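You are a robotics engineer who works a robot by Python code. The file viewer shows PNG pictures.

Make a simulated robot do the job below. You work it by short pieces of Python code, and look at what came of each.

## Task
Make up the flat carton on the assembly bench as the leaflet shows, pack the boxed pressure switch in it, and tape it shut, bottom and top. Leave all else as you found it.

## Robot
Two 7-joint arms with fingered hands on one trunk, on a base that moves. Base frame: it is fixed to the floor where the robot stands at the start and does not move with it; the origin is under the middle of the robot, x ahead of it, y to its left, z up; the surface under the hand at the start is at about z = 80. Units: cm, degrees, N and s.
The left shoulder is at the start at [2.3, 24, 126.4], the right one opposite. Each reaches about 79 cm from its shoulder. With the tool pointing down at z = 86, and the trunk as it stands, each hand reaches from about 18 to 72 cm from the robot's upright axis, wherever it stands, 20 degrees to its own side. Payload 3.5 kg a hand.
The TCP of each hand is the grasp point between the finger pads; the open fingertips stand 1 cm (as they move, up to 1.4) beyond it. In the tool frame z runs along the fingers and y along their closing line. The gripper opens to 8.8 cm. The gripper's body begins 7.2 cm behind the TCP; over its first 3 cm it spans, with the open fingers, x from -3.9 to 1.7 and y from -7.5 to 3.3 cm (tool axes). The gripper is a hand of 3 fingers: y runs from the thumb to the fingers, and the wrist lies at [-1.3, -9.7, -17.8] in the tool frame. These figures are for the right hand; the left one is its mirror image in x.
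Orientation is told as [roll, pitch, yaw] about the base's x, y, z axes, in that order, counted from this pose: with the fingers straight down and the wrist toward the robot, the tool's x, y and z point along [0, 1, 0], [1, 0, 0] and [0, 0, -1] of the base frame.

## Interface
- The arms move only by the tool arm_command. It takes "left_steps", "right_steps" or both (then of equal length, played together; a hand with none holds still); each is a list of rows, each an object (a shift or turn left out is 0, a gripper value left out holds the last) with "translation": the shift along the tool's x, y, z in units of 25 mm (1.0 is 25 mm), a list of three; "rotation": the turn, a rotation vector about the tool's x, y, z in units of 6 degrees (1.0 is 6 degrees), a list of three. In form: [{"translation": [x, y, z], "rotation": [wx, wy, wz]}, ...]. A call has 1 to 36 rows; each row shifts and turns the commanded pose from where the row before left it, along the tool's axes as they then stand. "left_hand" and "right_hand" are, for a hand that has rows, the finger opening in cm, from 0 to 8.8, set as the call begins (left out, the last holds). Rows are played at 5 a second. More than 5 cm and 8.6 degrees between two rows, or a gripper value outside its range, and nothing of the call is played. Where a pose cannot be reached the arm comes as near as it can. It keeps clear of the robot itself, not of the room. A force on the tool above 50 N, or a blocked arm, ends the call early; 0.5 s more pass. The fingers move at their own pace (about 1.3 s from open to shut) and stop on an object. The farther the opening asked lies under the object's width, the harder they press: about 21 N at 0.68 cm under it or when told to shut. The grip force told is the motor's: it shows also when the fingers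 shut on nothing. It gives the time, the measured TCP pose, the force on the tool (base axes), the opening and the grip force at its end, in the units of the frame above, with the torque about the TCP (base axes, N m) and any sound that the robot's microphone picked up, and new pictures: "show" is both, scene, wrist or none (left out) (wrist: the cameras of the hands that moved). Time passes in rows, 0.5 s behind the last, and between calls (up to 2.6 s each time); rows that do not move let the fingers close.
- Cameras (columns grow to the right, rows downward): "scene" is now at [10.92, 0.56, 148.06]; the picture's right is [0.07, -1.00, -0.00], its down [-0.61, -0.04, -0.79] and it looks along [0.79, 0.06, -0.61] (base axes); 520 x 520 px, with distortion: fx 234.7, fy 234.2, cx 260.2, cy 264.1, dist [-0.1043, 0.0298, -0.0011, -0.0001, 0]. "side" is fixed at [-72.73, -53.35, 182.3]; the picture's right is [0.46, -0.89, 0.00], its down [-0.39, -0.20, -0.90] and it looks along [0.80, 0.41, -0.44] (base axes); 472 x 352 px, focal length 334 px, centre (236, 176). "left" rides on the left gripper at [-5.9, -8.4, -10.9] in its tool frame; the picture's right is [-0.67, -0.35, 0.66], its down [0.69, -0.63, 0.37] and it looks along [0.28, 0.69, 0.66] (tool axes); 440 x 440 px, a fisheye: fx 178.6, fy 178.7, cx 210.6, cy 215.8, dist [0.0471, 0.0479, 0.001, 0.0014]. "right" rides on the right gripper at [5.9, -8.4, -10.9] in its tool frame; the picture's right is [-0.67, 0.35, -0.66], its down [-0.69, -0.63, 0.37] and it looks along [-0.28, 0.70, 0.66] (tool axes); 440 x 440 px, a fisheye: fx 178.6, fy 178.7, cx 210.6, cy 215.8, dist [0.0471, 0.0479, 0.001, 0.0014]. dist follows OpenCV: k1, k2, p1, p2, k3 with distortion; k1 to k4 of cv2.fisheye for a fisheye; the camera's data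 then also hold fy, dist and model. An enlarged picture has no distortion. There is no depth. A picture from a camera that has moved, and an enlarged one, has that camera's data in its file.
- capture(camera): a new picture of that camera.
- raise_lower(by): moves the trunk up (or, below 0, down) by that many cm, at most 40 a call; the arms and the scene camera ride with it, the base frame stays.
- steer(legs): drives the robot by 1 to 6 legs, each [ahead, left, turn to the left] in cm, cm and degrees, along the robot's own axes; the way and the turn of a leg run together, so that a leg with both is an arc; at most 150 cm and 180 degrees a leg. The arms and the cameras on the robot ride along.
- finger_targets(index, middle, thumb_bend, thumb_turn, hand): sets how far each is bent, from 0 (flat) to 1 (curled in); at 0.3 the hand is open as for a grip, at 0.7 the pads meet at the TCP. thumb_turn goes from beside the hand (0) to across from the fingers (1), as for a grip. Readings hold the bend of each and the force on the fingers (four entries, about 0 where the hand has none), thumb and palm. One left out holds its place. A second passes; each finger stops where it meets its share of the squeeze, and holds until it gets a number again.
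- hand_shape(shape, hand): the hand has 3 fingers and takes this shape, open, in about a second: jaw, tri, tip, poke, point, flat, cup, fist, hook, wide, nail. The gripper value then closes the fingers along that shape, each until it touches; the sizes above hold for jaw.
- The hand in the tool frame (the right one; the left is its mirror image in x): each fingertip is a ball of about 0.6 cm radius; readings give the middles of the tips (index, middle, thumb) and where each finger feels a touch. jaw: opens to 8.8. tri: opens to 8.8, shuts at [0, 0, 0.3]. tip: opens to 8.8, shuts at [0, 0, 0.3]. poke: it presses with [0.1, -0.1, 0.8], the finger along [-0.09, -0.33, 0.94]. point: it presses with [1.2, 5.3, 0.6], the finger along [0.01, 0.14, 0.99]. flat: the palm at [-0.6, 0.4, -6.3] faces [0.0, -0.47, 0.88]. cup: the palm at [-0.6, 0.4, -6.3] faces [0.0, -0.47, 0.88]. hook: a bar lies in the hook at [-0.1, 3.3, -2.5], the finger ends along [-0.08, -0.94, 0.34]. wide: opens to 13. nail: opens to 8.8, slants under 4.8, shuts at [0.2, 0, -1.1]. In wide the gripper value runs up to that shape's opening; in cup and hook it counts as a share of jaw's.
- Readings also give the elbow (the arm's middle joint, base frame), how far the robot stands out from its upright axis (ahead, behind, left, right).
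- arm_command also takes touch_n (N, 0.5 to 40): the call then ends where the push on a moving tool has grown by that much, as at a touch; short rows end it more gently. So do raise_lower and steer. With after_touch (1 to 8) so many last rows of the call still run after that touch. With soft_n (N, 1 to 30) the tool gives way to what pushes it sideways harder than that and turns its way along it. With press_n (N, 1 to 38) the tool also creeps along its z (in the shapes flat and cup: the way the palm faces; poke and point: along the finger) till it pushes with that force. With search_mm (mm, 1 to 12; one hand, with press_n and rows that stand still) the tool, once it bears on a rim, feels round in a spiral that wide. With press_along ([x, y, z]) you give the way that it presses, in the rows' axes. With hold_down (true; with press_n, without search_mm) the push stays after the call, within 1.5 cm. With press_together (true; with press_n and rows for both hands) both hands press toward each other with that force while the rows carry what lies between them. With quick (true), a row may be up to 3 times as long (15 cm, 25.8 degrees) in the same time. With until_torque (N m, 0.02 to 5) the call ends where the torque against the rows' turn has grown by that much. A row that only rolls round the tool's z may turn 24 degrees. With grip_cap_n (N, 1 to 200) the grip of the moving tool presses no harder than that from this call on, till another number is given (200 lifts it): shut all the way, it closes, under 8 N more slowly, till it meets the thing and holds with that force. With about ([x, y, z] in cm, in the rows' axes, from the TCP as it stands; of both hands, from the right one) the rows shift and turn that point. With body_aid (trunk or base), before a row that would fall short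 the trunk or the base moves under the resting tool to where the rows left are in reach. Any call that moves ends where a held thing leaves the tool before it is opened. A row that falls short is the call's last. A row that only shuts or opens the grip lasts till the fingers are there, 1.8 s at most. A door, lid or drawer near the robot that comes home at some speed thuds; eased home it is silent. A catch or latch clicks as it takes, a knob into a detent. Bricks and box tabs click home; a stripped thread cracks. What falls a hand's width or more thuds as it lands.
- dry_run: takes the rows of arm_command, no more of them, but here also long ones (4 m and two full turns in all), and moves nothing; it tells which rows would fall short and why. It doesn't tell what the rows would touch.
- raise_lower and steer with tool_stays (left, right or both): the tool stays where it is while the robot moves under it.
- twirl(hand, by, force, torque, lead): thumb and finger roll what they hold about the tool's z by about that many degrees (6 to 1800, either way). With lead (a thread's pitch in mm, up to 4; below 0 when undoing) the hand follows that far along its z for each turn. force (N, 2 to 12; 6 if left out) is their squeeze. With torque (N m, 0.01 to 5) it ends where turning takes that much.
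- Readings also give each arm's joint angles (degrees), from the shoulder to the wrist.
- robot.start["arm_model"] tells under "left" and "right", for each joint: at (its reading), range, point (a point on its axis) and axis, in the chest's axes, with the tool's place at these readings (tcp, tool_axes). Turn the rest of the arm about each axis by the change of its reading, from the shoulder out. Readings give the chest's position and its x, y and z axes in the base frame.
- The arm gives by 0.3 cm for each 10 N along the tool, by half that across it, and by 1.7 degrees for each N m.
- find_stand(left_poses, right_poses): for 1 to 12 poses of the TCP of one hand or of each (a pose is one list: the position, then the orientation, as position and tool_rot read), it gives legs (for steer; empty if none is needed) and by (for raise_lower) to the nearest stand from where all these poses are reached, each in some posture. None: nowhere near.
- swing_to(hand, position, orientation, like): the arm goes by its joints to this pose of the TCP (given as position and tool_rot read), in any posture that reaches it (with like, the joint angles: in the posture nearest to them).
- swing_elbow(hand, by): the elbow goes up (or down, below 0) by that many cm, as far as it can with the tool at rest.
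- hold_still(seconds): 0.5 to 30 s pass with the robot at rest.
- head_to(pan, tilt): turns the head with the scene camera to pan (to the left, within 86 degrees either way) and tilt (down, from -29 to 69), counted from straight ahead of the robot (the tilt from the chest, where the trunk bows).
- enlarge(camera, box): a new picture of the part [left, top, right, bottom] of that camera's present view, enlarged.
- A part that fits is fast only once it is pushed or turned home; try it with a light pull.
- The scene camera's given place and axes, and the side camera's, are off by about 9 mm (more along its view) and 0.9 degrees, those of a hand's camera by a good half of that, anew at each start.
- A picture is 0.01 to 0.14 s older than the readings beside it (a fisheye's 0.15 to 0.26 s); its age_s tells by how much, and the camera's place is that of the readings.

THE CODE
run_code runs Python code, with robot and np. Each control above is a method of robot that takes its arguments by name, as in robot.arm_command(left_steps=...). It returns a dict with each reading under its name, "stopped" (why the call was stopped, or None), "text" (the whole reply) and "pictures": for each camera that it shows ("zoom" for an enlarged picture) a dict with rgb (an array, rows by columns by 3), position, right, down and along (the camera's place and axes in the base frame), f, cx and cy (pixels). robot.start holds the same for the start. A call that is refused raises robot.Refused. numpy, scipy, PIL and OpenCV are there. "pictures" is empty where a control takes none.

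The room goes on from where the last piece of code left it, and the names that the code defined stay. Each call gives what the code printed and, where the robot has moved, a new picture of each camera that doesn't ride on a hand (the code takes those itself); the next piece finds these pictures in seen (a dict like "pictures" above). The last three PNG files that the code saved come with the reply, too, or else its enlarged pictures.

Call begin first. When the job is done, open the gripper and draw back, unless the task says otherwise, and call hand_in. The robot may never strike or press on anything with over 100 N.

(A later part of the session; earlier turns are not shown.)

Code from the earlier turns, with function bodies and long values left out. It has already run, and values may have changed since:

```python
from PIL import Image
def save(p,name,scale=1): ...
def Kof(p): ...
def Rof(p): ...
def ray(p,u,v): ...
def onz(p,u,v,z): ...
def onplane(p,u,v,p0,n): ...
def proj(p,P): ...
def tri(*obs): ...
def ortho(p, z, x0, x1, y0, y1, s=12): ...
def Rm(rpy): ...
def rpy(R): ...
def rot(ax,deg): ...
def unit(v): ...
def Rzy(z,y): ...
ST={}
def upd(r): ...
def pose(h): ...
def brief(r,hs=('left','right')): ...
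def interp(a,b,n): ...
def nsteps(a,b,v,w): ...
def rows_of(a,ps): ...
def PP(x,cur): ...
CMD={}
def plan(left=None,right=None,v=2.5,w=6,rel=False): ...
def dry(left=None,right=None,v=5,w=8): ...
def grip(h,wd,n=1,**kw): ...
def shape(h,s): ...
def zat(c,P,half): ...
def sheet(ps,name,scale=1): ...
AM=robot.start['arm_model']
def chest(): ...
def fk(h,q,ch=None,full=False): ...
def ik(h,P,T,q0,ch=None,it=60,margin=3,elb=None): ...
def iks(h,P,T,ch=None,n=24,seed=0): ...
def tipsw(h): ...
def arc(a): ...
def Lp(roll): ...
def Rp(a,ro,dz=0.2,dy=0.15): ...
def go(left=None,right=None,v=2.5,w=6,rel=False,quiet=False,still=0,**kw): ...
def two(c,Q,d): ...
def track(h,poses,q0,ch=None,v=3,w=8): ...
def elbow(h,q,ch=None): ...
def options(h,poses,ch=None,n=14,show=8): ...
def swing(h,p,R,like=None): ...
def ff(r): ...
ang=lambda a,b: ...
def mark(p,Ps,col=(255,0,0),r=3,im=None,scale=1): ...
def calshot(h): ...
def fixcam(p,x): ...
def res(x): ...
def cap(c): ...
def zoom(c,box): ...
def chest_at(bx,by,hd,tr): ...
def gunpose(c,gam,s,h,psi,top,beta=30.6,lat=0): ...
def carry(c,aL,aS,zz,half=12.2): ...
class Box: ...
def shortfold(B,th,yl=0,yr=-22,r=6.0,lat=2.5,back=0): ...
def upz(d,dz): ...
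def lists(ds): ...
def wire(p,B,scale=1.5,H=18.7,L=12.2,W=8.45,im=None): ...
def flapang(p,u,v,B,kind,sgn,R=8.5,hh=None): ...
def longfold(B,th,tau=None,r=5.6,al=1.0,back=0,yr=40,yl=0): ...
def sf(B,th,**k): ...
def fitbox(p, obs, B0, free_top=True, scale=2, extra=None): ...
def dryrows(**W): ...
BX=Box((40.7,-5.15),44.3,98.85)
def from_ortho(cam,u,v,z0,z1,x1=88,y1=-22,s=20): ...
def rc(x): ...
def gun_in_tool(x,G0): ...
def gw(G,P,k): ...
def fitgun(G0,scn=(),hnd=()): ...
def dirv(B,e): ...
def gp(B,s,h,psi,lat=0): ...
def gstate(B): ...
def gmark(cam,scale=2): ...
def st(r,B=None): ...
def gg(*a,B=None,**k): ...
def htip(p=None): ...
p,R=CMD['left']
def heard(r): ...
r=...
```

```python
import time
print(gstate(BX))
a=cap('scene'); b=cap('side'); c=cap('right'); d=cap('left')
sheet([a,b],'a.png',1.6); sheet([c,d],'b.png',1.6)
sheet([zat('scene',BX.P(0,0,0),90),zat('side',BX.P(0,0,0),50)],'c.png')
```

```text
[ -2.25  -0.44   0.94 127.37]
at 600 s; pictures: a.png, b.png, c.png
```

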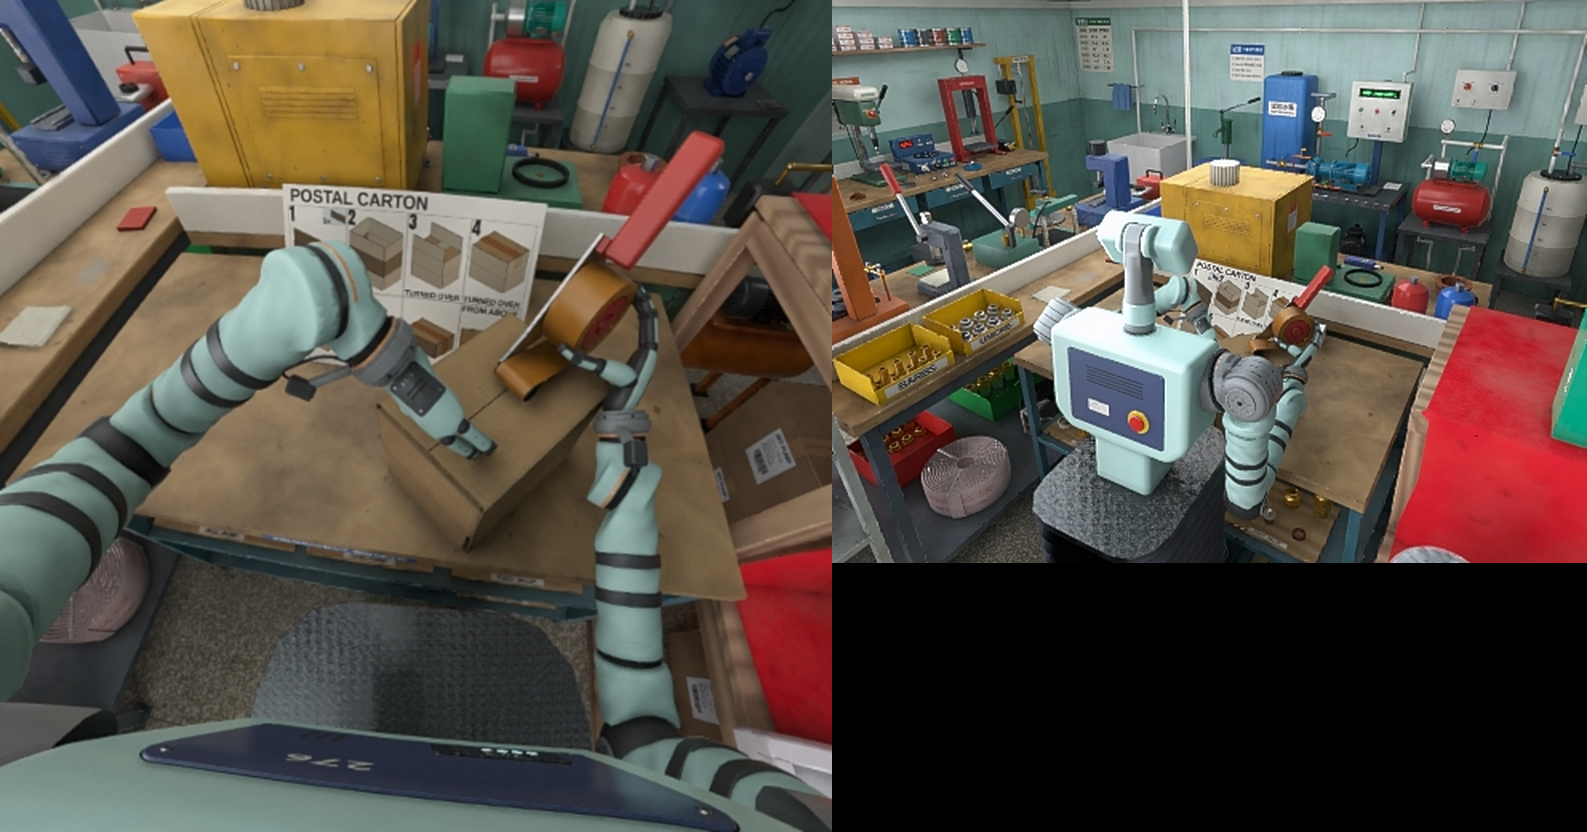

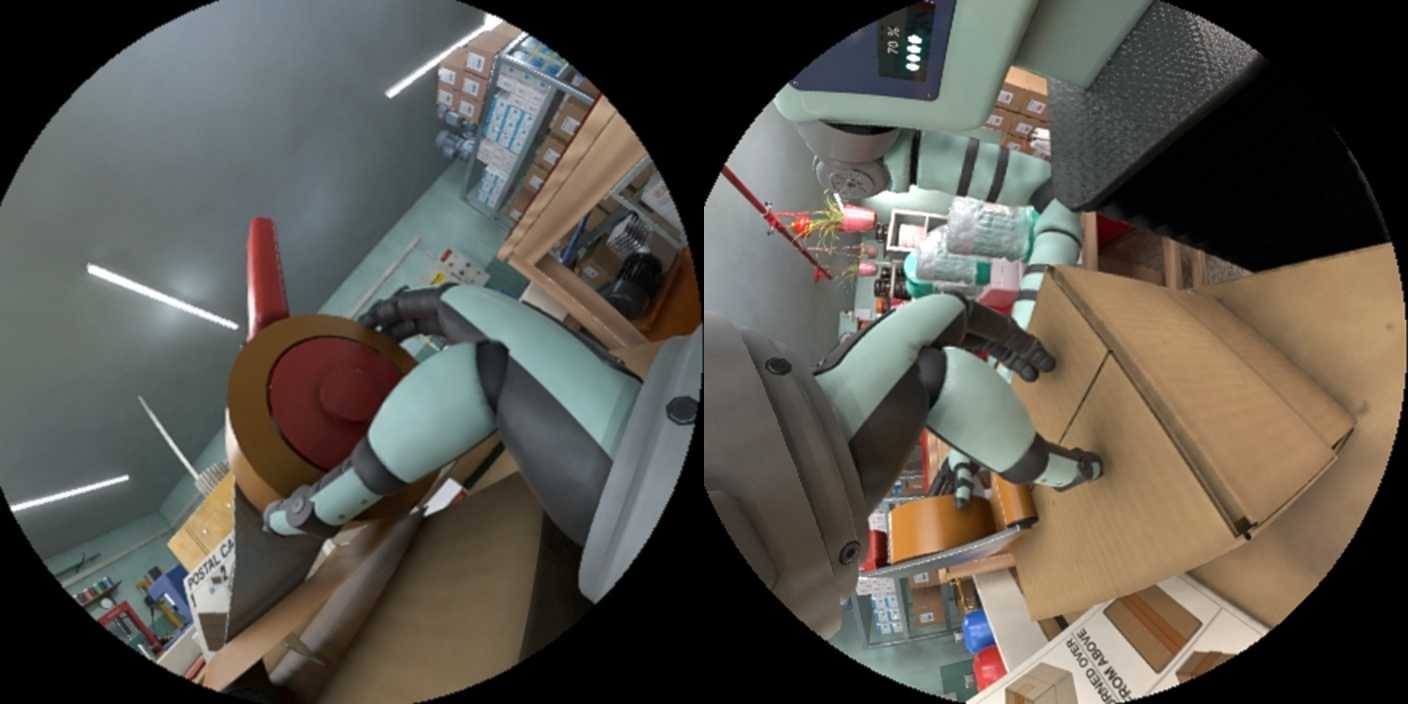

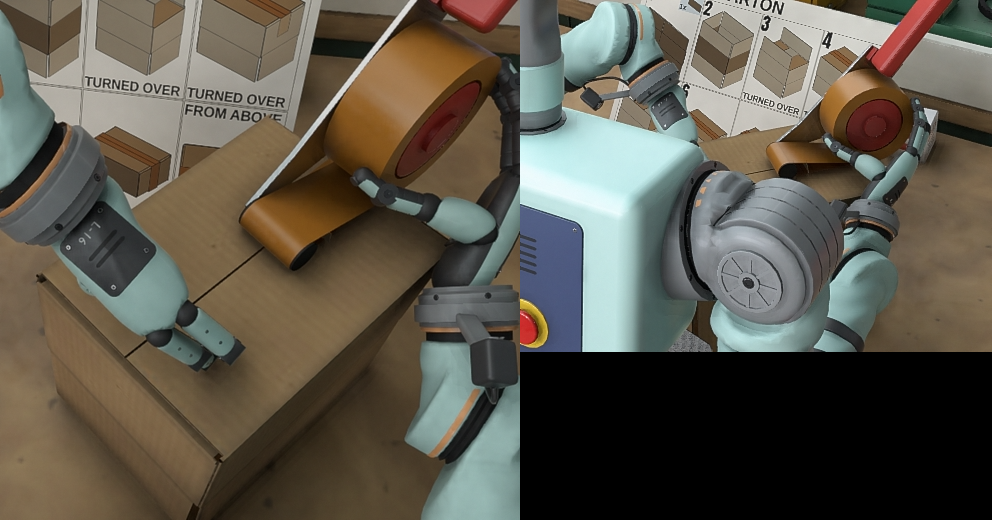

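```python
CMD.clear()
r=gg((-2.3,0.9,105),w=2); r=gg((-2.3,0.85,80),w=3); r=gg((-2.3,0.8,60),w=3,still=2)
print(r['text'])
a=cap('scene'); b=cap('side'); c=cap('right'); d=cap('left')
sheet([a,b],'a.png',1.6); sheet([c,d],'b.png',1.6)
sheet([wire(zat('scene',BX.P(0,0,0),90),BX) if False else zat('scene',BX.P(0,0,0),90),zat('side',BX.P(0,0,0),50)],'c.png')
```

```text
gun [ -2.19   0.18   1.02 105.39] F t,n,z [ 0.59 -1.83  5.6 ] M [0.11 0.48 0.  ] L [-0.23  1.77 14.3 ] touch [[0.54, 5.37, -0.42], [-0.93, 5.26, 0.17], [-0.03, -5.35, -1.23]] elb [  7. -22.  88.]
  > heard: rip, rip
gun [-2.23  0.19  0.97 79.88] F t,n,z [ 1.2  -0.06  6.  ] M [-0.    0.28  0.03] L [ 0.84  1.   13.5 ] touch [[0.67, 5.46, -0.52], [-0.89, 5.28, 0.0], [-0.03, -5.25, -1.27]] elb [  9. -24.  88.]
gun [-2.47  0.23  0.89 59.34] F t,n,z [0.41 1.   6.5 ] M [-0.06 -0.02  0.  ] L [ 0.   -0.14 13.4 ] touch [[0.64, 5.4, -0.64], [-0.95, 5.32, 0.05], [-0.04, -5.2, -1.25]] elb [ 10. -26.  89.]
  > heard: rip
t: 608.6
left_position: [35.33, 0.07, 99.73]
left_tool_rot: [28.2, -2.6, -134.2]
left_force: [-0.1, -0.1, 13.4]
left_mean force: [-0.03, 0.65, 13.56]
left_moment: [0.0, -0.08, 0.13]
left_gripper_width: 5.27
left_finger_force: 0.1
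left_shape: jaw
left_bend: [0.46, 0.46, 0.47, 1.0]
left_finger forces: [6.5, 0.0, 0.1, 0.0, 7.0, 0.0]
left_fingertips: [[-0.23, 3.14, 0.33], [0.88, 3.39, 0.26], [0.15, -3.39, 0.24]]
left_touch: [[-0.55, 3.5, 1.06], -, [-0.01, -3.87, 0.98]]
left_joint angles: [50.2, 29.5, -35.6, 120.0, 112.7, -96.7, -34.2]
left_elbow: [28.18, 35.6, 100.99]
right_position: [40.79, -7.44, 112.01]
right_tool_rot: [175.1, -81.6, -104.8]
right_force: [0.4, 1.0, 2.2]
right_mean force: [-0.18, 0.48, 2.54]
right_moment: [0.03, -0.06, 0.0]
right_gripper_width: 10.34
right_finger_force: 20.7
right_shape: wide
right_bend: [0.26, 0.26, 0.03, 1.0]
right_finger forces: [5.9, 12.9, 0.1, 0.0, 16.6, 0.1]
right_fingertips: [[0.6, 5.86, -0.42], [-0.89, 5.54, 0.1], [0.03, -5.67, -0.33]]
right_touch: [[0.64, 5.4, -0.64], [-0.95, 5.32, 0.05], [-0.04, -5.2, -1.25]]
right_joint angles: [11.0, 8.1, 0.0, 114.6, 152.0, -59.6, -69.2]
right_elbow: [9.91, -25.83, 88.56]
right joints allow a turn about the tool's z of: [80.0, -200.0]
trunk travel left (down, up): [-25.9, 19.5]
robot x, y, heading: [0.03, 2.01, -0.0]
stands out: [42.8, 23.0, 40.6, 33.2]
chest position: [0.1, 2.1, 118.2]
chest axes: [[0.9947, 0.0, -0.1031], [0.0, 1.0, -0.0002], [0.1031, 0.0002, 0.9947]]
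head pan, tilt: [5.0, 52.0]
heard: rip
stops so far: 1, the hardest at 53 N
at 609 s; pictures: scene, side, a.png, b.png, c.png
```

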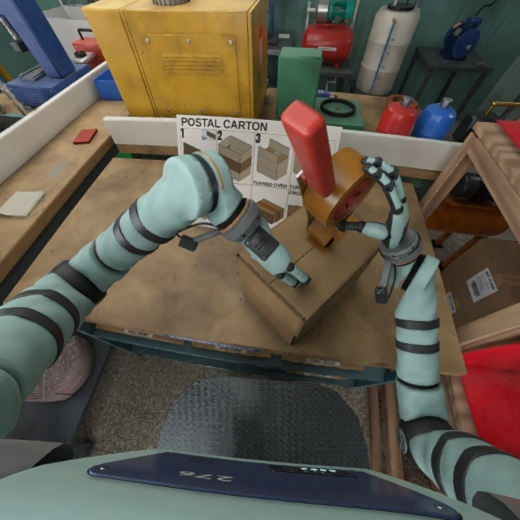

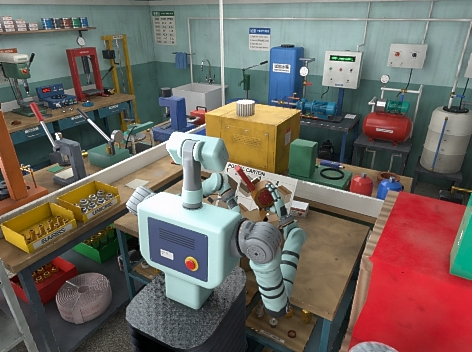

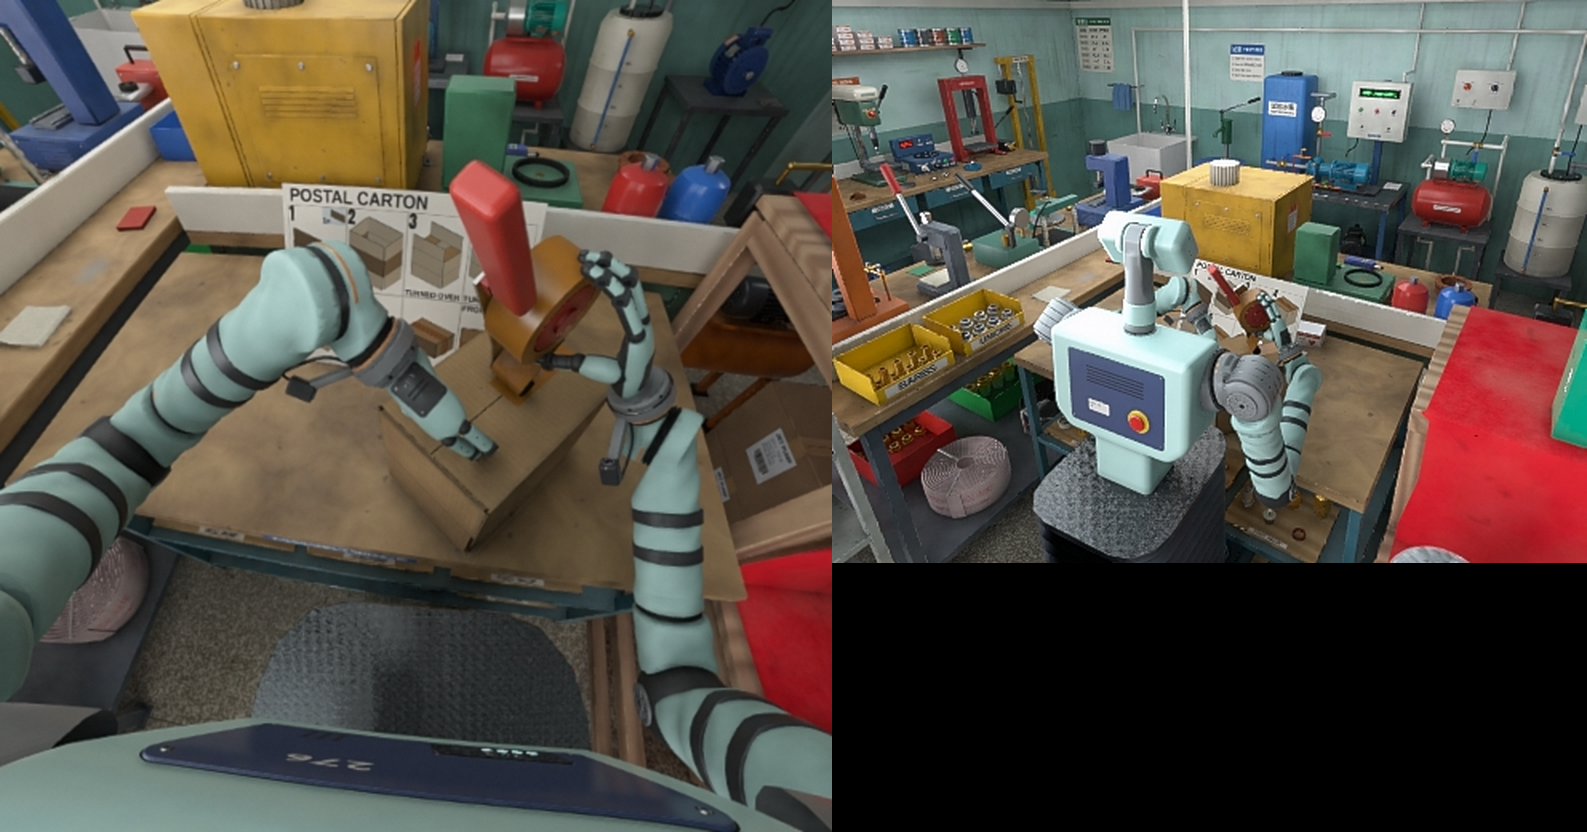

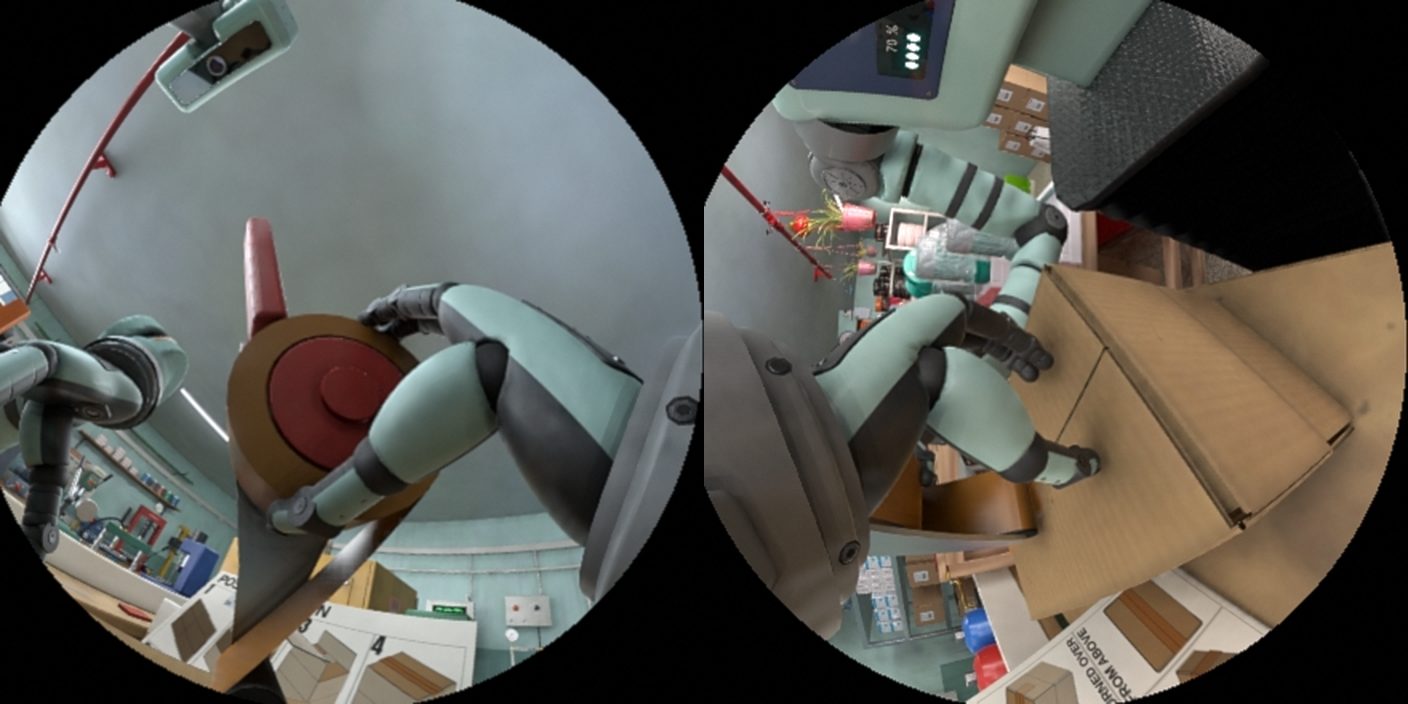

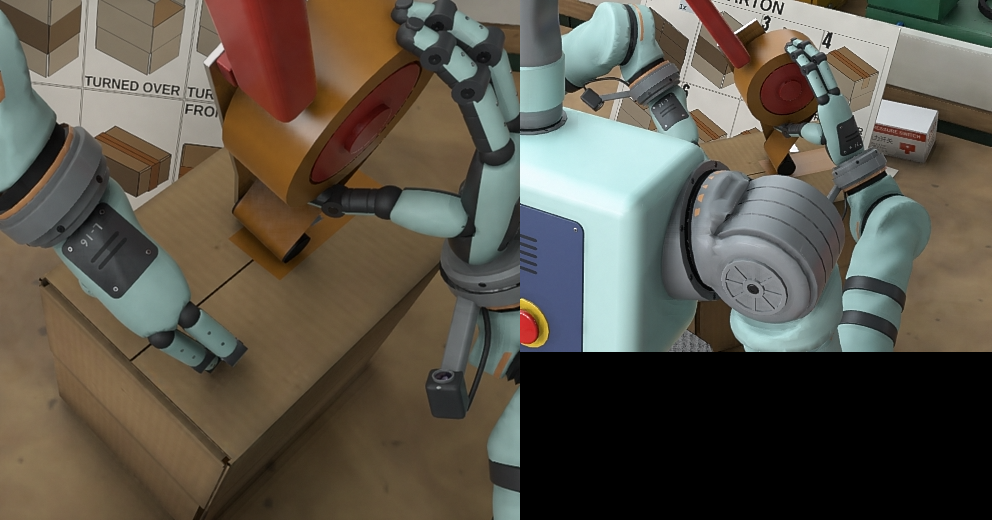

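```python
pl,Rl=pose('left')
r=go(left=[(pl+[0,0,1.5],Rl)],v=0.5)
r=go(left=[(pl+3*BX.t+[0,0,5],Rl)],v=1.5)
st(r)
RLh=Rm([0,-18,-95])
tgt=BX.P(4,6.3,5)
dry(left=[(tgt,RLh),(BX.P(4,6.3,0.8),RLh)])
a=cap('scene'); 
sheet([wire(zat('scene',BX.P(0,0,0),90),BX),mark(cap('left'),[BX.P(a_*12.2,b_*8.45,0) for a_ in(-1,1) for b_ in(-1,1)],scale=1.7)],'c.png')
```

```text
L [ 35.45   0.03 100.76] [  27.9   -2.5 -134.3] F [ 0.3 -0.2 -0.4] M [0.01 0.02 0.04] w 5.43 g 0.0 elb [ 29.  36. 102.]
  > right_touch: [[0.58, 5.4, -0.6], [-0.91, 5.22, 0.05], [-0.06, -5.19, -1.24]]
L [ 33.13   2.07 104.77] [  27.9   -2.5 -134.3] F [-1.2  0.2 -0.1] M [-0.02  0.    0.02] w 5.41 g 0.0 elb [ 30.  37. 105.]
  > right_touch: [[0.6, 5.42, -0.58], [-0.93, 5.27, 0.12], [0.0, -5.2, -1.28]]
gun [-2.56  0.22  0.81 59.18] F t,n,z [0.27 0.99 7.3 ] M [-0.07 -0.14 -0.01] L [ 1.   -0.69 -0.1 ] touch [[0.6, 5.42, -0.58], [-0.93, 5.27, 0.12], [0.0, -5.2, -1.28]] elb [ 10. -26.  89.]
every row is in reach
left fingertips at the last pose, as now bent (base frame): [[41.4, -1.0, 100.4], [42.8, -1.2, 100.5], [42.5, 5.4, 98.5]]
at 611 s; pictures: scene, side, c.png
```

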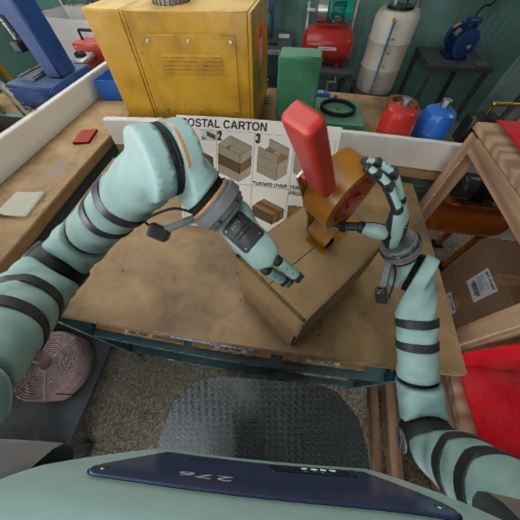

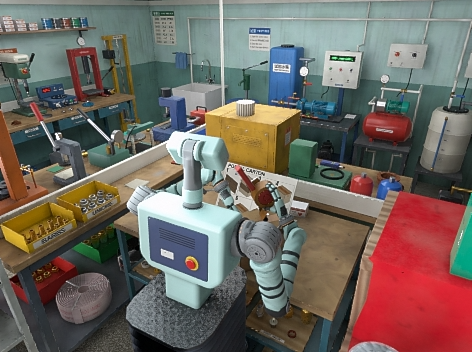

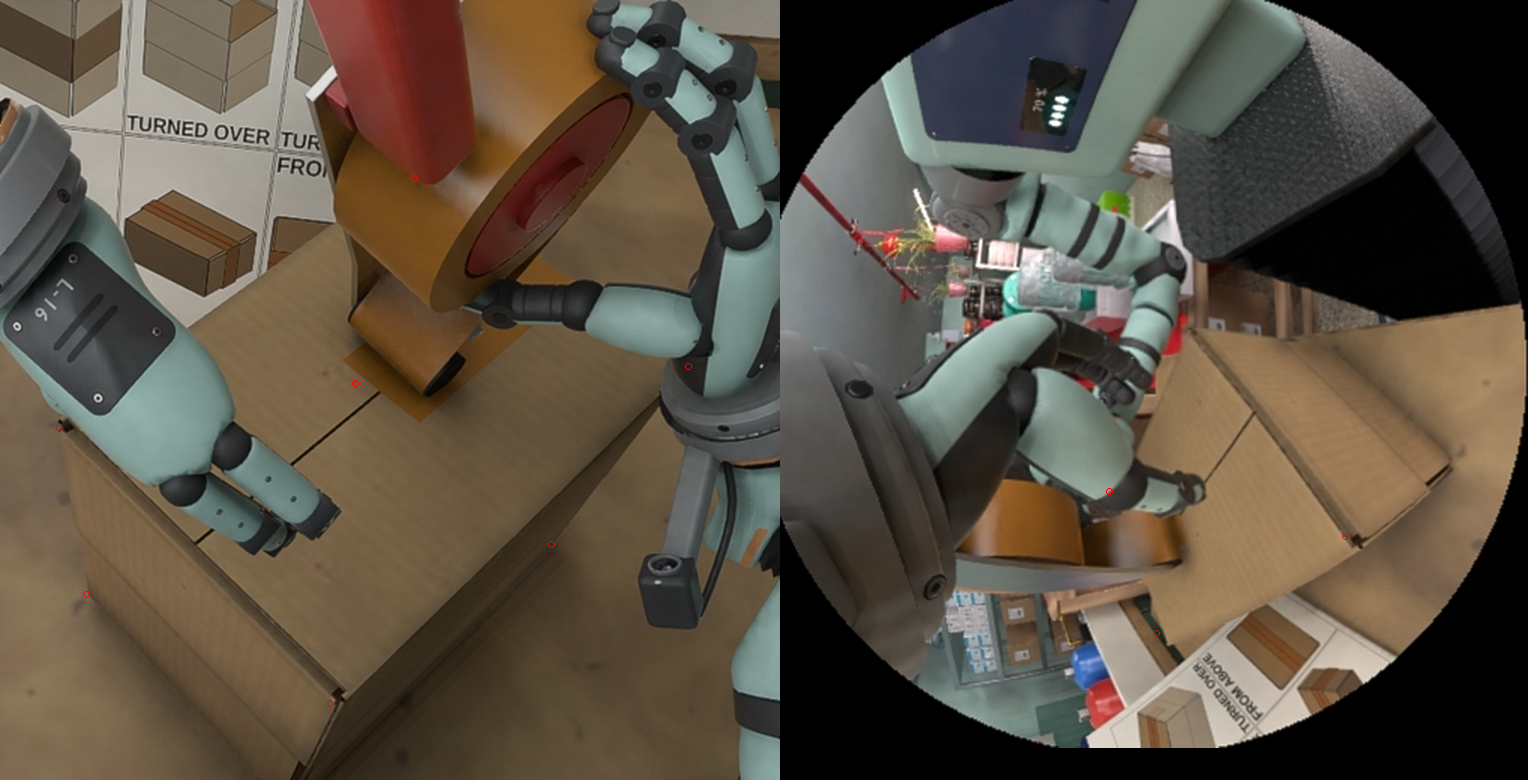

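```python
r=go(left=[(BX.P(7,5,6),RLh),(BX.P(4.5,6.4,3),RLh)],v=1.5,w=4,left_hand=0)
r=go(left=[(BX.P(4.5,6.4,0.3),RLh)],v=0.4,touch_n=8)
print(BX.loc(pose('left')[0]))
st(r)
sheet([wire(zat('scene',BX.P(0,0,0),110),BX)],'c.png')
```

```text
L [ 41.83   2.5  101.88] [  0.3 -18.1 -95.3] F [-0.3  0.3  0.2] M [-0.01 -0.02  0.01] w 0.01 g 21.2 elb [ 29.  38. 103.]
  > right_touch: [[0.51, 5.43, -0.6], [-0.85, 5.29, 0.02], [-0.01, -5.22, -1.14]]
STOPPED: stopped in row 7 (left hand): the force on the tool changed by as much as was asked; the commanded pose now lies on the row's line, as far along as the tool got
L [42.06  2.69 99.73] [  0.2 -18.1 -94.6] F [-0.3 -0.2  2.4] M [-0.03  0.    0.03] w 0.01 g 21.5 elb [ 28.  38. 102.]
  > right_touch: [[0.5, 5.4, -0.56], [-1.05, 5.37, 0.1], [0.01, -5.28, -1.26]]
[4.5  6.56 0.88]
gun [-2.58  0.19  0.86 59.06] F t,n,z [-0.5   0.06  3.  ] M [-0.01 -0.09  0.02] L [ 0.08 -0.35  2.4 ] touch [[0.5, 5.4, -0.56], [-1.05, 5.37, 0.1], [0.01, -5.28, -1.26]] elb [ 10. -26.  89.]
   STOP stopped in row 7 (left hand): the force on the tool changed by as much as was asked; the commanded pose now li
at 617 s; pictures: scene, side, c.png
```

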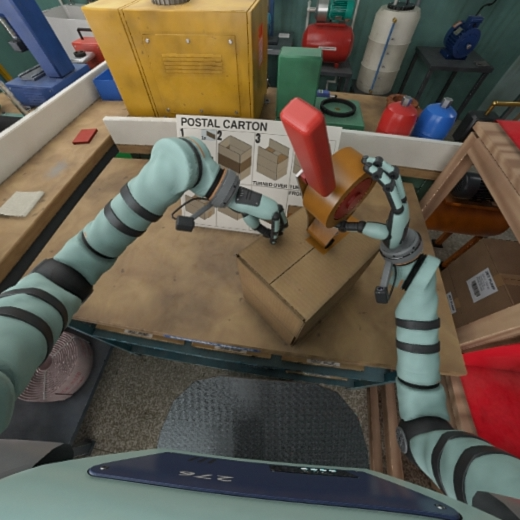

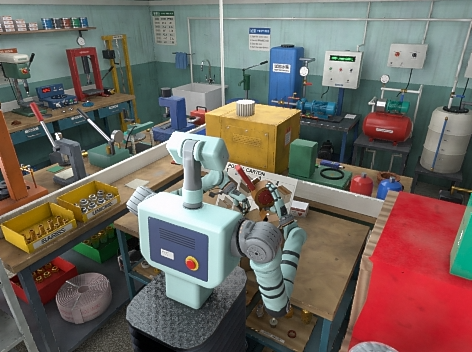

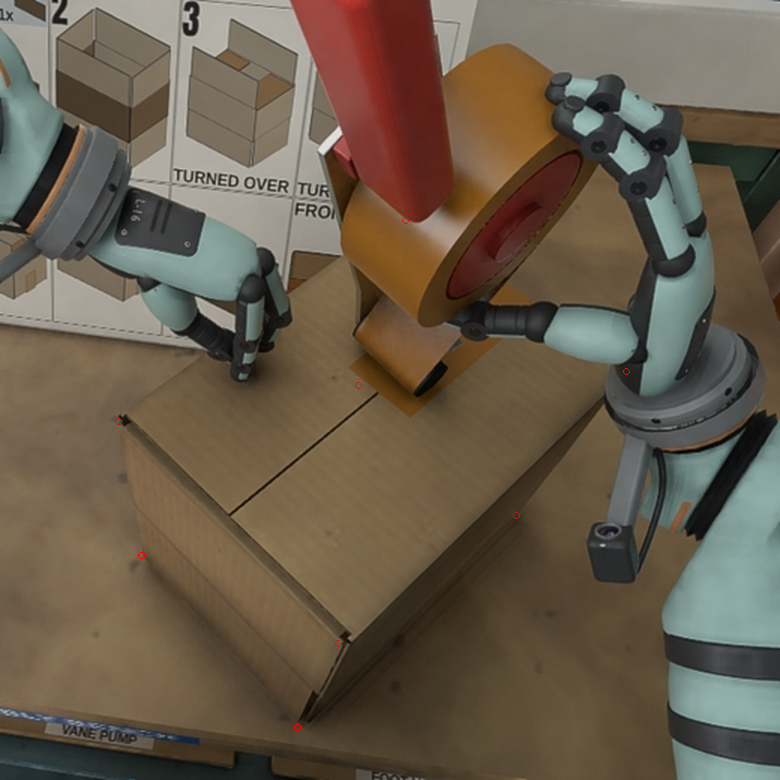

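```python
CMD.clear()
r=go(left=[(BX.P(4.5,6.5,0.4),RLh)],v=0.2,still=2)
r=gg((-2.5,0.65,57),still=2)
dry(right=[gp(BX,*x) for x in [(5,0.7,55),(12,0.7,50),(13.4,-0.5,45),(13.4,-2.5,45)]],v=2.5)
q=ST['right_joint angles']
for bx in (0,-6,-12):
    ch=chest_at(bx,2,0,-8)
    wv,Q=track('right',[gp(BX,*x) for x in [(-2.5,0.7,57),(5,0.7,55),(12,0.7,50),(13.4,-0.5,45),(13.4,-4.5,45),(13.4,-4.5,60)]],q,ch)
    print(bx,round(wv,2)); print(np.round(Q)); print([np.round(elbow('right',q_,ch)) for q_ in Q])
print(AM['right']['range'])
# hand heel clearance to the box
for x in [(12,0.7,50),(13.4,-0.5,45),(13.4,-2.5,45),(13.4,-4.5,45),(13.4,-4.5,30),(13.4,-4.5,60)]:
    p,R=gp(BX,*x); print(x,[np.round(BX.loc(p+R@np.array(k)),1) for k in ([0,-5.7,-0.3],[-1,-7.5,-8],[-1,-9,-11],[-1.3,-9.7,-17.8],[5.9,-8.4,-10.9])])
```

```text
L [42.06  2.65 99.68] [ -0.1 -18.4 -95.1] F [ 0.4  1.2 14.3] M [ 0.   -0.06  0.02] w 0.01 g 21.3 elb [ 28.  38. 102.]
  > left_touch: [-, [0.73, -0.08, 0.47], -]
  > right_touch: [[0.63, 5.42, -0.54], [-0.93, 5.3, 0.09], [-0.01, -5.19, -1.27]]
gun [-2.51  0.04  0.83 56.93] F t,n,z [-0.08  0.64  7.7 ] M [-0.07 -0.06  0.05] L [-1.77 -0.09 13.  ] touch [[0.61, 5.4, -0.64], [-0.92, 5.28, 0.11], [-0.07, -5.18, -1.22]] elb [ 10. -27.  89.]
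every row is in reach
right fingertips at the last pose, as now bent (base frame): [[25.5, 5.5, 113.4], [27.0, 5.5, 113.6], [28.4, 5.0, 102.4]]
0 0.01
[[ 11.   9.  -0. 114. 152. -61. -69.]
 [  3.   5. -10. 125. 141. -56. -72.]
 [ -4.   1. -22. 132. 129. -54. -76.]
 [ -6.   2. -25. 132. 127. -57. -80.]
 [ -9.   1. -24. 126. 134. -63. -87.]
 [-11.  -2. -22. 122. 143. -61. -85.]]
[array([ 10., -26.,  89.]), array([  6., -24.,  88.]), array([  2., -22.,  88.]), array([  0., -22.,  88.]), array([ -1., -22.,  89.]), array([ -2., -20.,  89.])]
-6 0.01
[[ 21.   9.   2. 101. 154. -64. -71.]
 [ 13.   4.  -6. 113. 144. -58. -73.]
 [  7.   1. -16. 121. 133. -54. -76.]
 [  5.   1. -19. 122. 131. -57. -79.]
 [  2.   0. -19. 116. 137. -63. -86.]
 [  0.  -3. -16. 113. 144. -61. -83.]]
[array([  9., -26.,  90.]), array([  5., -23.,  89.]), array([  1., -21.,  88.]), array([  0., -21.,  88.]), array([ -1., -21.,  88.]), array([ -2., -19.,  88.])]
-12 0.0
[[ 31.   9.   4.  86. 158. -69. -73.]
 [ 24.   4.  -3. 100. 148. -62. -75.]
 [ 17.   0. -12. 110. 137. -57. -78.]
 [ 15.   0. -14. 111. 135. -59. -80.]
 [ 12.  -1. -14. 105. 140. -65. -86.]
 [ 11.  -4. -11. 102. 147. -62. -83.]]
[array([  9., -25.,  93.]), array([  4., -23.,  90.]), array([  1., -21.,  89.]), array([ -0., -21.,  89.]), array([ -2., -20.,  89.]), array([ -2., -19.,  89.])]
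[[-66.0, 170.0], [-23.0, 147.0], [-147.0, 147.0], [2.0, 144.0], [-164.0, 164.0], [-164.0, 164.0], [-172.0, 172.0]]
(12, 0.7, 50) [array([14.1, -1.3,  7. ]), array([ 9.8, -7.6,  4.9]), array([  8.4, -10.1,   3.2]), array([  5.1, -16. ,   2.1]), array([ 14.7, -13. ,   2.9])]
(13.4, -0.5, 45) [array([16.1, -1.3,  5.6]), array([11.6, -7.6,  3.9]), array([ 10. , -10.1,   2.3]), array([  6.7, -16. ,   1.5]), array([ 16.2, -13. ,   1.5])]
(13.4, -2.5, 45) [array([16.1, -1.3,  3.6]), array([11.6, -7.6,  1.9]), array([ 10. , -10.1,   0.3]), array([  6.7, -16. ,  -0.5]), array([ 16.2, -13. ,  -0.5])]
(13.4, -4.5, 45) [array([16.1, -1.3,  1.6]), array([11.6, -7.6, -0.1]), array([ 10. , -10.1,  -1.7]), array([  6.7, -16. ,  -2.5]), array([ 16.2, -13. ,  -2.5])]
(13.4, -4.5, 30) [array([17.6, -1.3,  0.7]), array([12.8, -7.6,  0.2]), array([ 10.8, -10.1,  -0.9]), array([  7.4, -16. ,  -0.8]), array([ 16.7, -13. ,  -3.3])]
(13.4, -4.5, 60) [array([14.4, -1.3,  2.1]), array([10.5, -7.6, -0.8]), array([  9.4, -10.1,  -2.7]), array([  6.4, -16. ,  -4.3]), array([ 15.6, -13. ,  -1.8])]
at 619 s; pictures: scene, side
```

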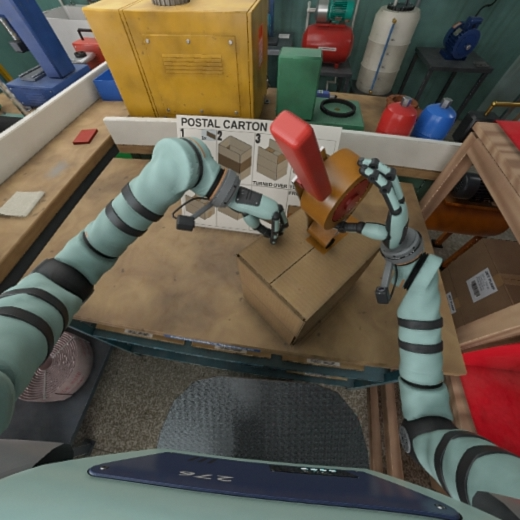

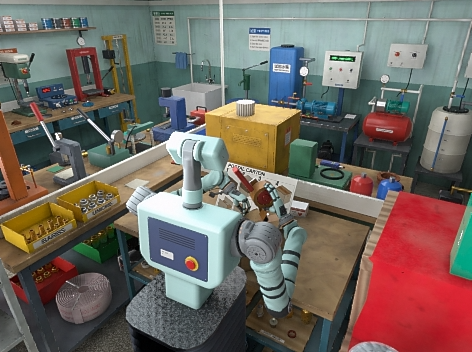

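```python
for s_ in (2,6,10):
    r=gg((s_,0.65,57),v=0.4)
sheet([wire(zat('scene',BX.P(3,0,0),110),BX),Image.fromarray(cap('left')['rgb']).resize((780,780))],'c.png')
```

```text
gun [ 1.88  0.06  0.83 56.7 ] F t,n,z [-0.06 -0.64  5.2 ] M [-0.02 -0.22 -0.03] L [-0.99 -0.15 13.5 ] touch [[0.58, 5.51, -0.46], [-1.01, 5.28, 0.09], [-0.05, -5.2, -1.27]] elb [  8. -25.  88.]
  > heard: rip, rip
gun [ 5.85  0.09  0.93 56.67] F t,n,z [-0.71  0.42  5.8 ] M [ 0.02 -0.25 -0.05] L [-0.65  1.05 13.5 ] touch [[0.48, 5.47, -0.55], [-0.94, 5.29, 0.12], [-0.06, -5.19, -1.34]] elb [  6. -23.  88.]
  > heard: rip
gun [ 9.84  0.14  0.79 56.75] F t,n,z [-0.35 -0.5   5.8 ] M [ 0.04 -0.15  0.  ] L [-0.91 -0.51 14.8 ] touch [[0.57, 5.43, -0.49], [-0.94, 5.28, 0.04], [0.01, -5.2, -1.3]] elb [  3. -23.  88.]
  > heard: rip
at 627 s; pictures: scene, side, c.png
```

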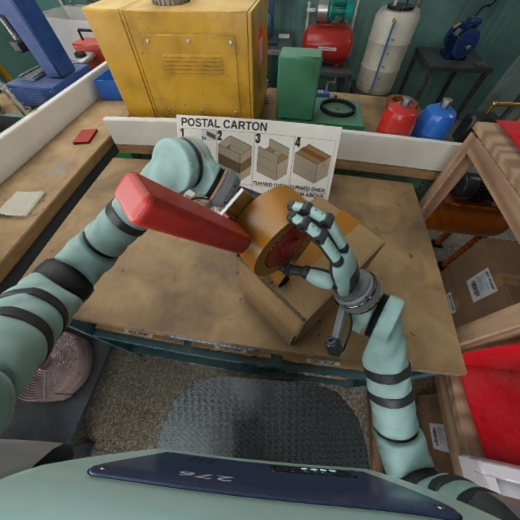

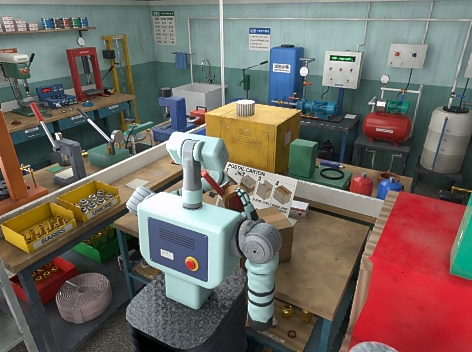

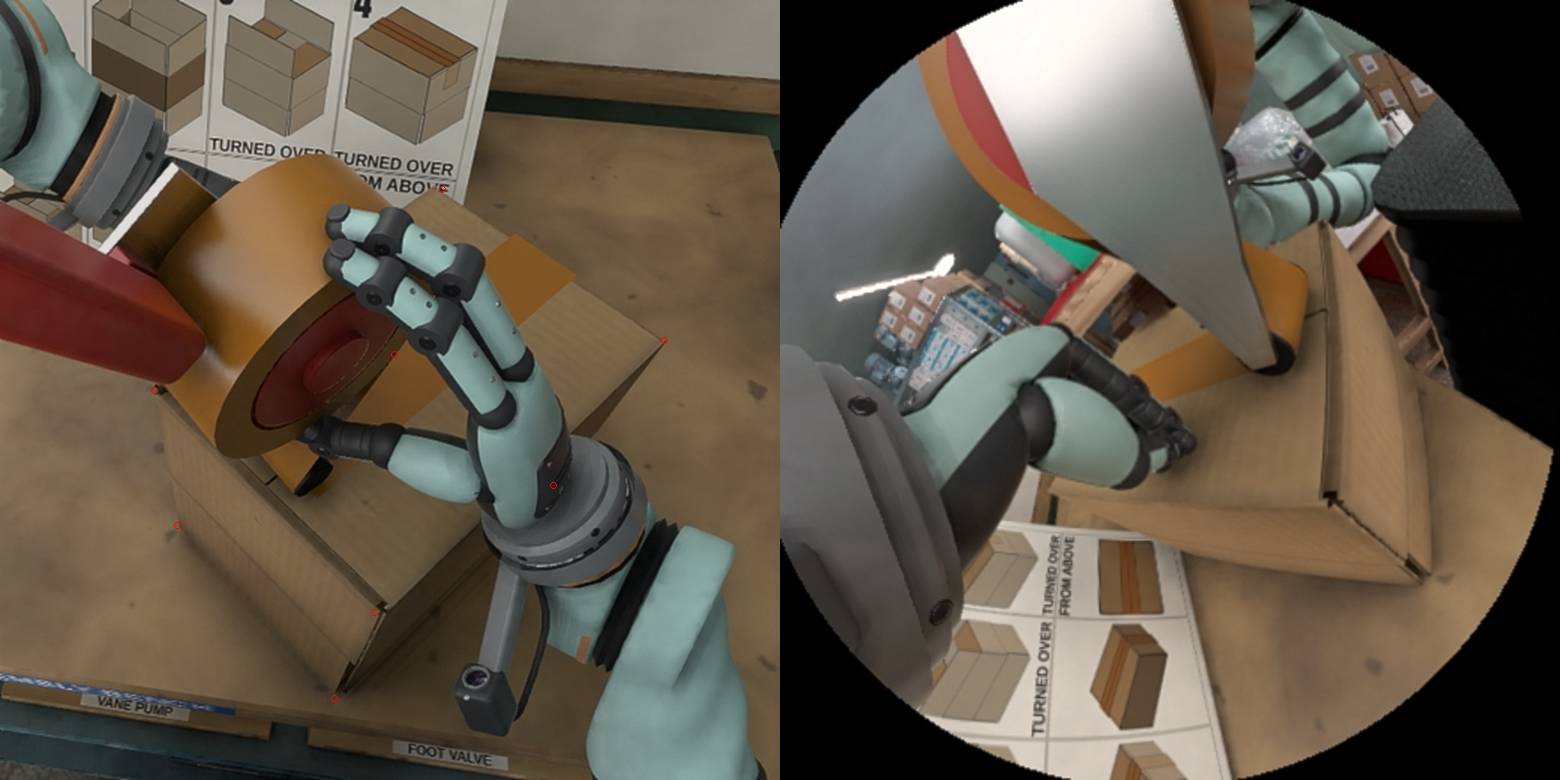

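```python
z1=zat('left',BX.P(11,0,0.5),50); z2=zat('scene',BX.P(11,0,0),35)
ims=[]
for z in (z1,z2):
    im=gmark(z,scale=1.7 if z is z1 else 1.44)
    im=mark(z,[BX.P(12.2,b_,h_) for b_ in (-8.45,0,8.45) for h_ in (0,-5)],im=im,scale=1.7 if z is z1 else 1.44)
    ims.append(im)
sheet(ims,'c.png')
print(z1['rgb'].shape,z2['rgb'].shape)
```

```text
(440, 440, 3) (520, 520, 3)
at 627 s; pictures: c.png
```

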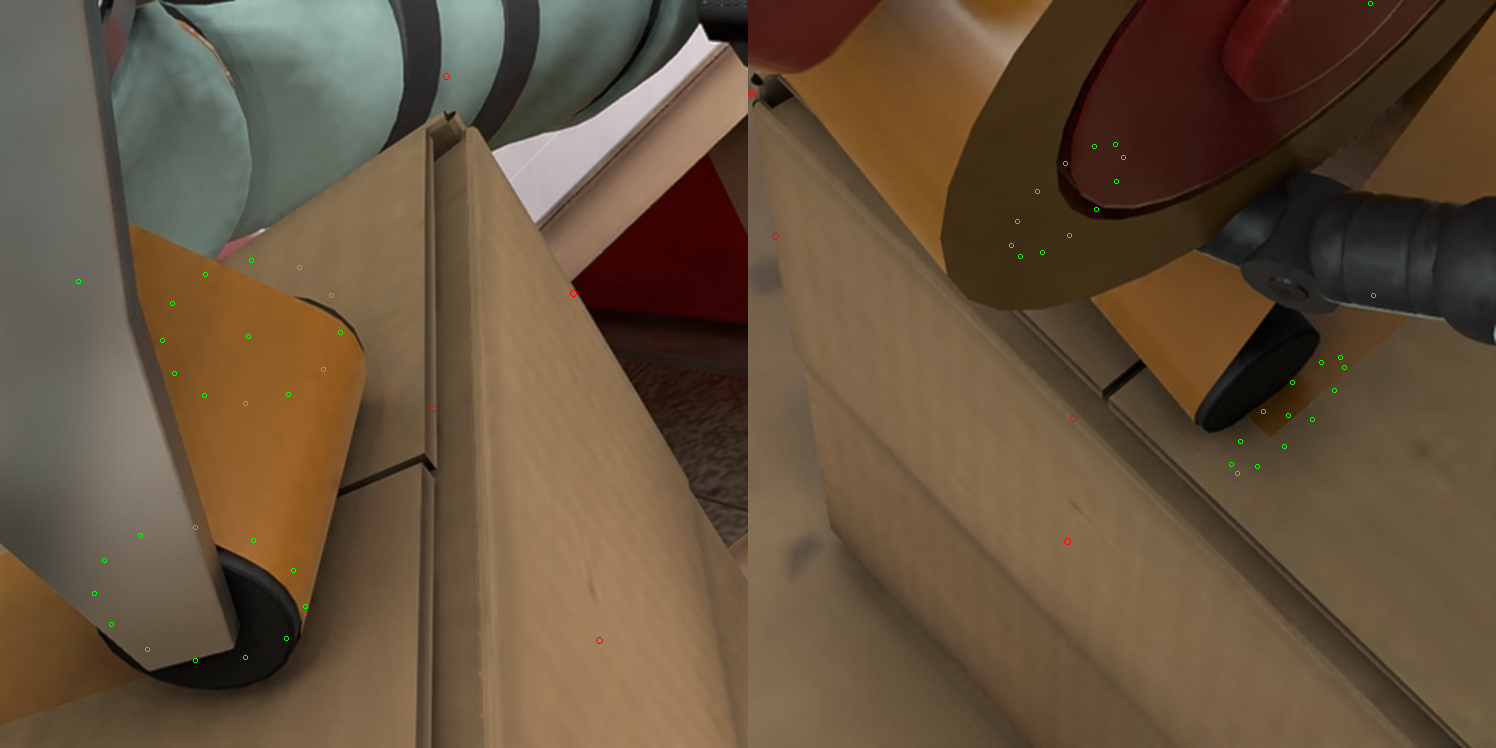

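```python
r=gg((11.5,0.65,42),v=0.3,w=2)
def arc(a,R_=1.1,c=(12.0,-0.6)): return (c[0]+R_*np.sin(np.radians(a)),c[1]+R_*np.cos(np.radians(a)))
for a in (15,35):
    r=gg((*arc(a,1.2),40),v=0.2,still=1)
sheet([zat('left',BX.P(11,0,0.5),80),cap('right')],'c.png',1.7)
```

```text
gun [11.36  0.25  0.73 41.7 ] F t,n,z [-0.49 -0.5   3.2 ] M [ 0.02 -0.23  0.  ] L [-2.04 -0.94 13.3 ] touch [[0.54, 5.4, -0.5], [-0.86, 5.37, 0.11], [0.02, -5.21, -1.34]] elb [  5. -28.  88.]
  > heard: rip
gun [12.23  0.14  0.71 40.15] F t,n,z [-0.14  0.28 -0.5 ] M [ 0.06 -0.05  0.  ] L [-0.43  0.56 13.  ] touch [[0.64, 5.28, -0.51], [-0.89, 5.19, 0.1], [-0.07, -5.33, -1.25]] elb [  5. -28.  88.]
gun [12.5   0.06  0.44 40.15] F t,n,z [ 0.29 -0.7   0.4 ] M [ 0.06 -0.03 -0.03] L [-1.21  0.48 12.9 ] touch [[0.56, 5.2, -0.38], [-0.89, 5.09, 0.18], [0.08, -5.4, -1.26]] elb [  5. -27.  88.]
at 634 s; pictures: scene, side, c.png
```

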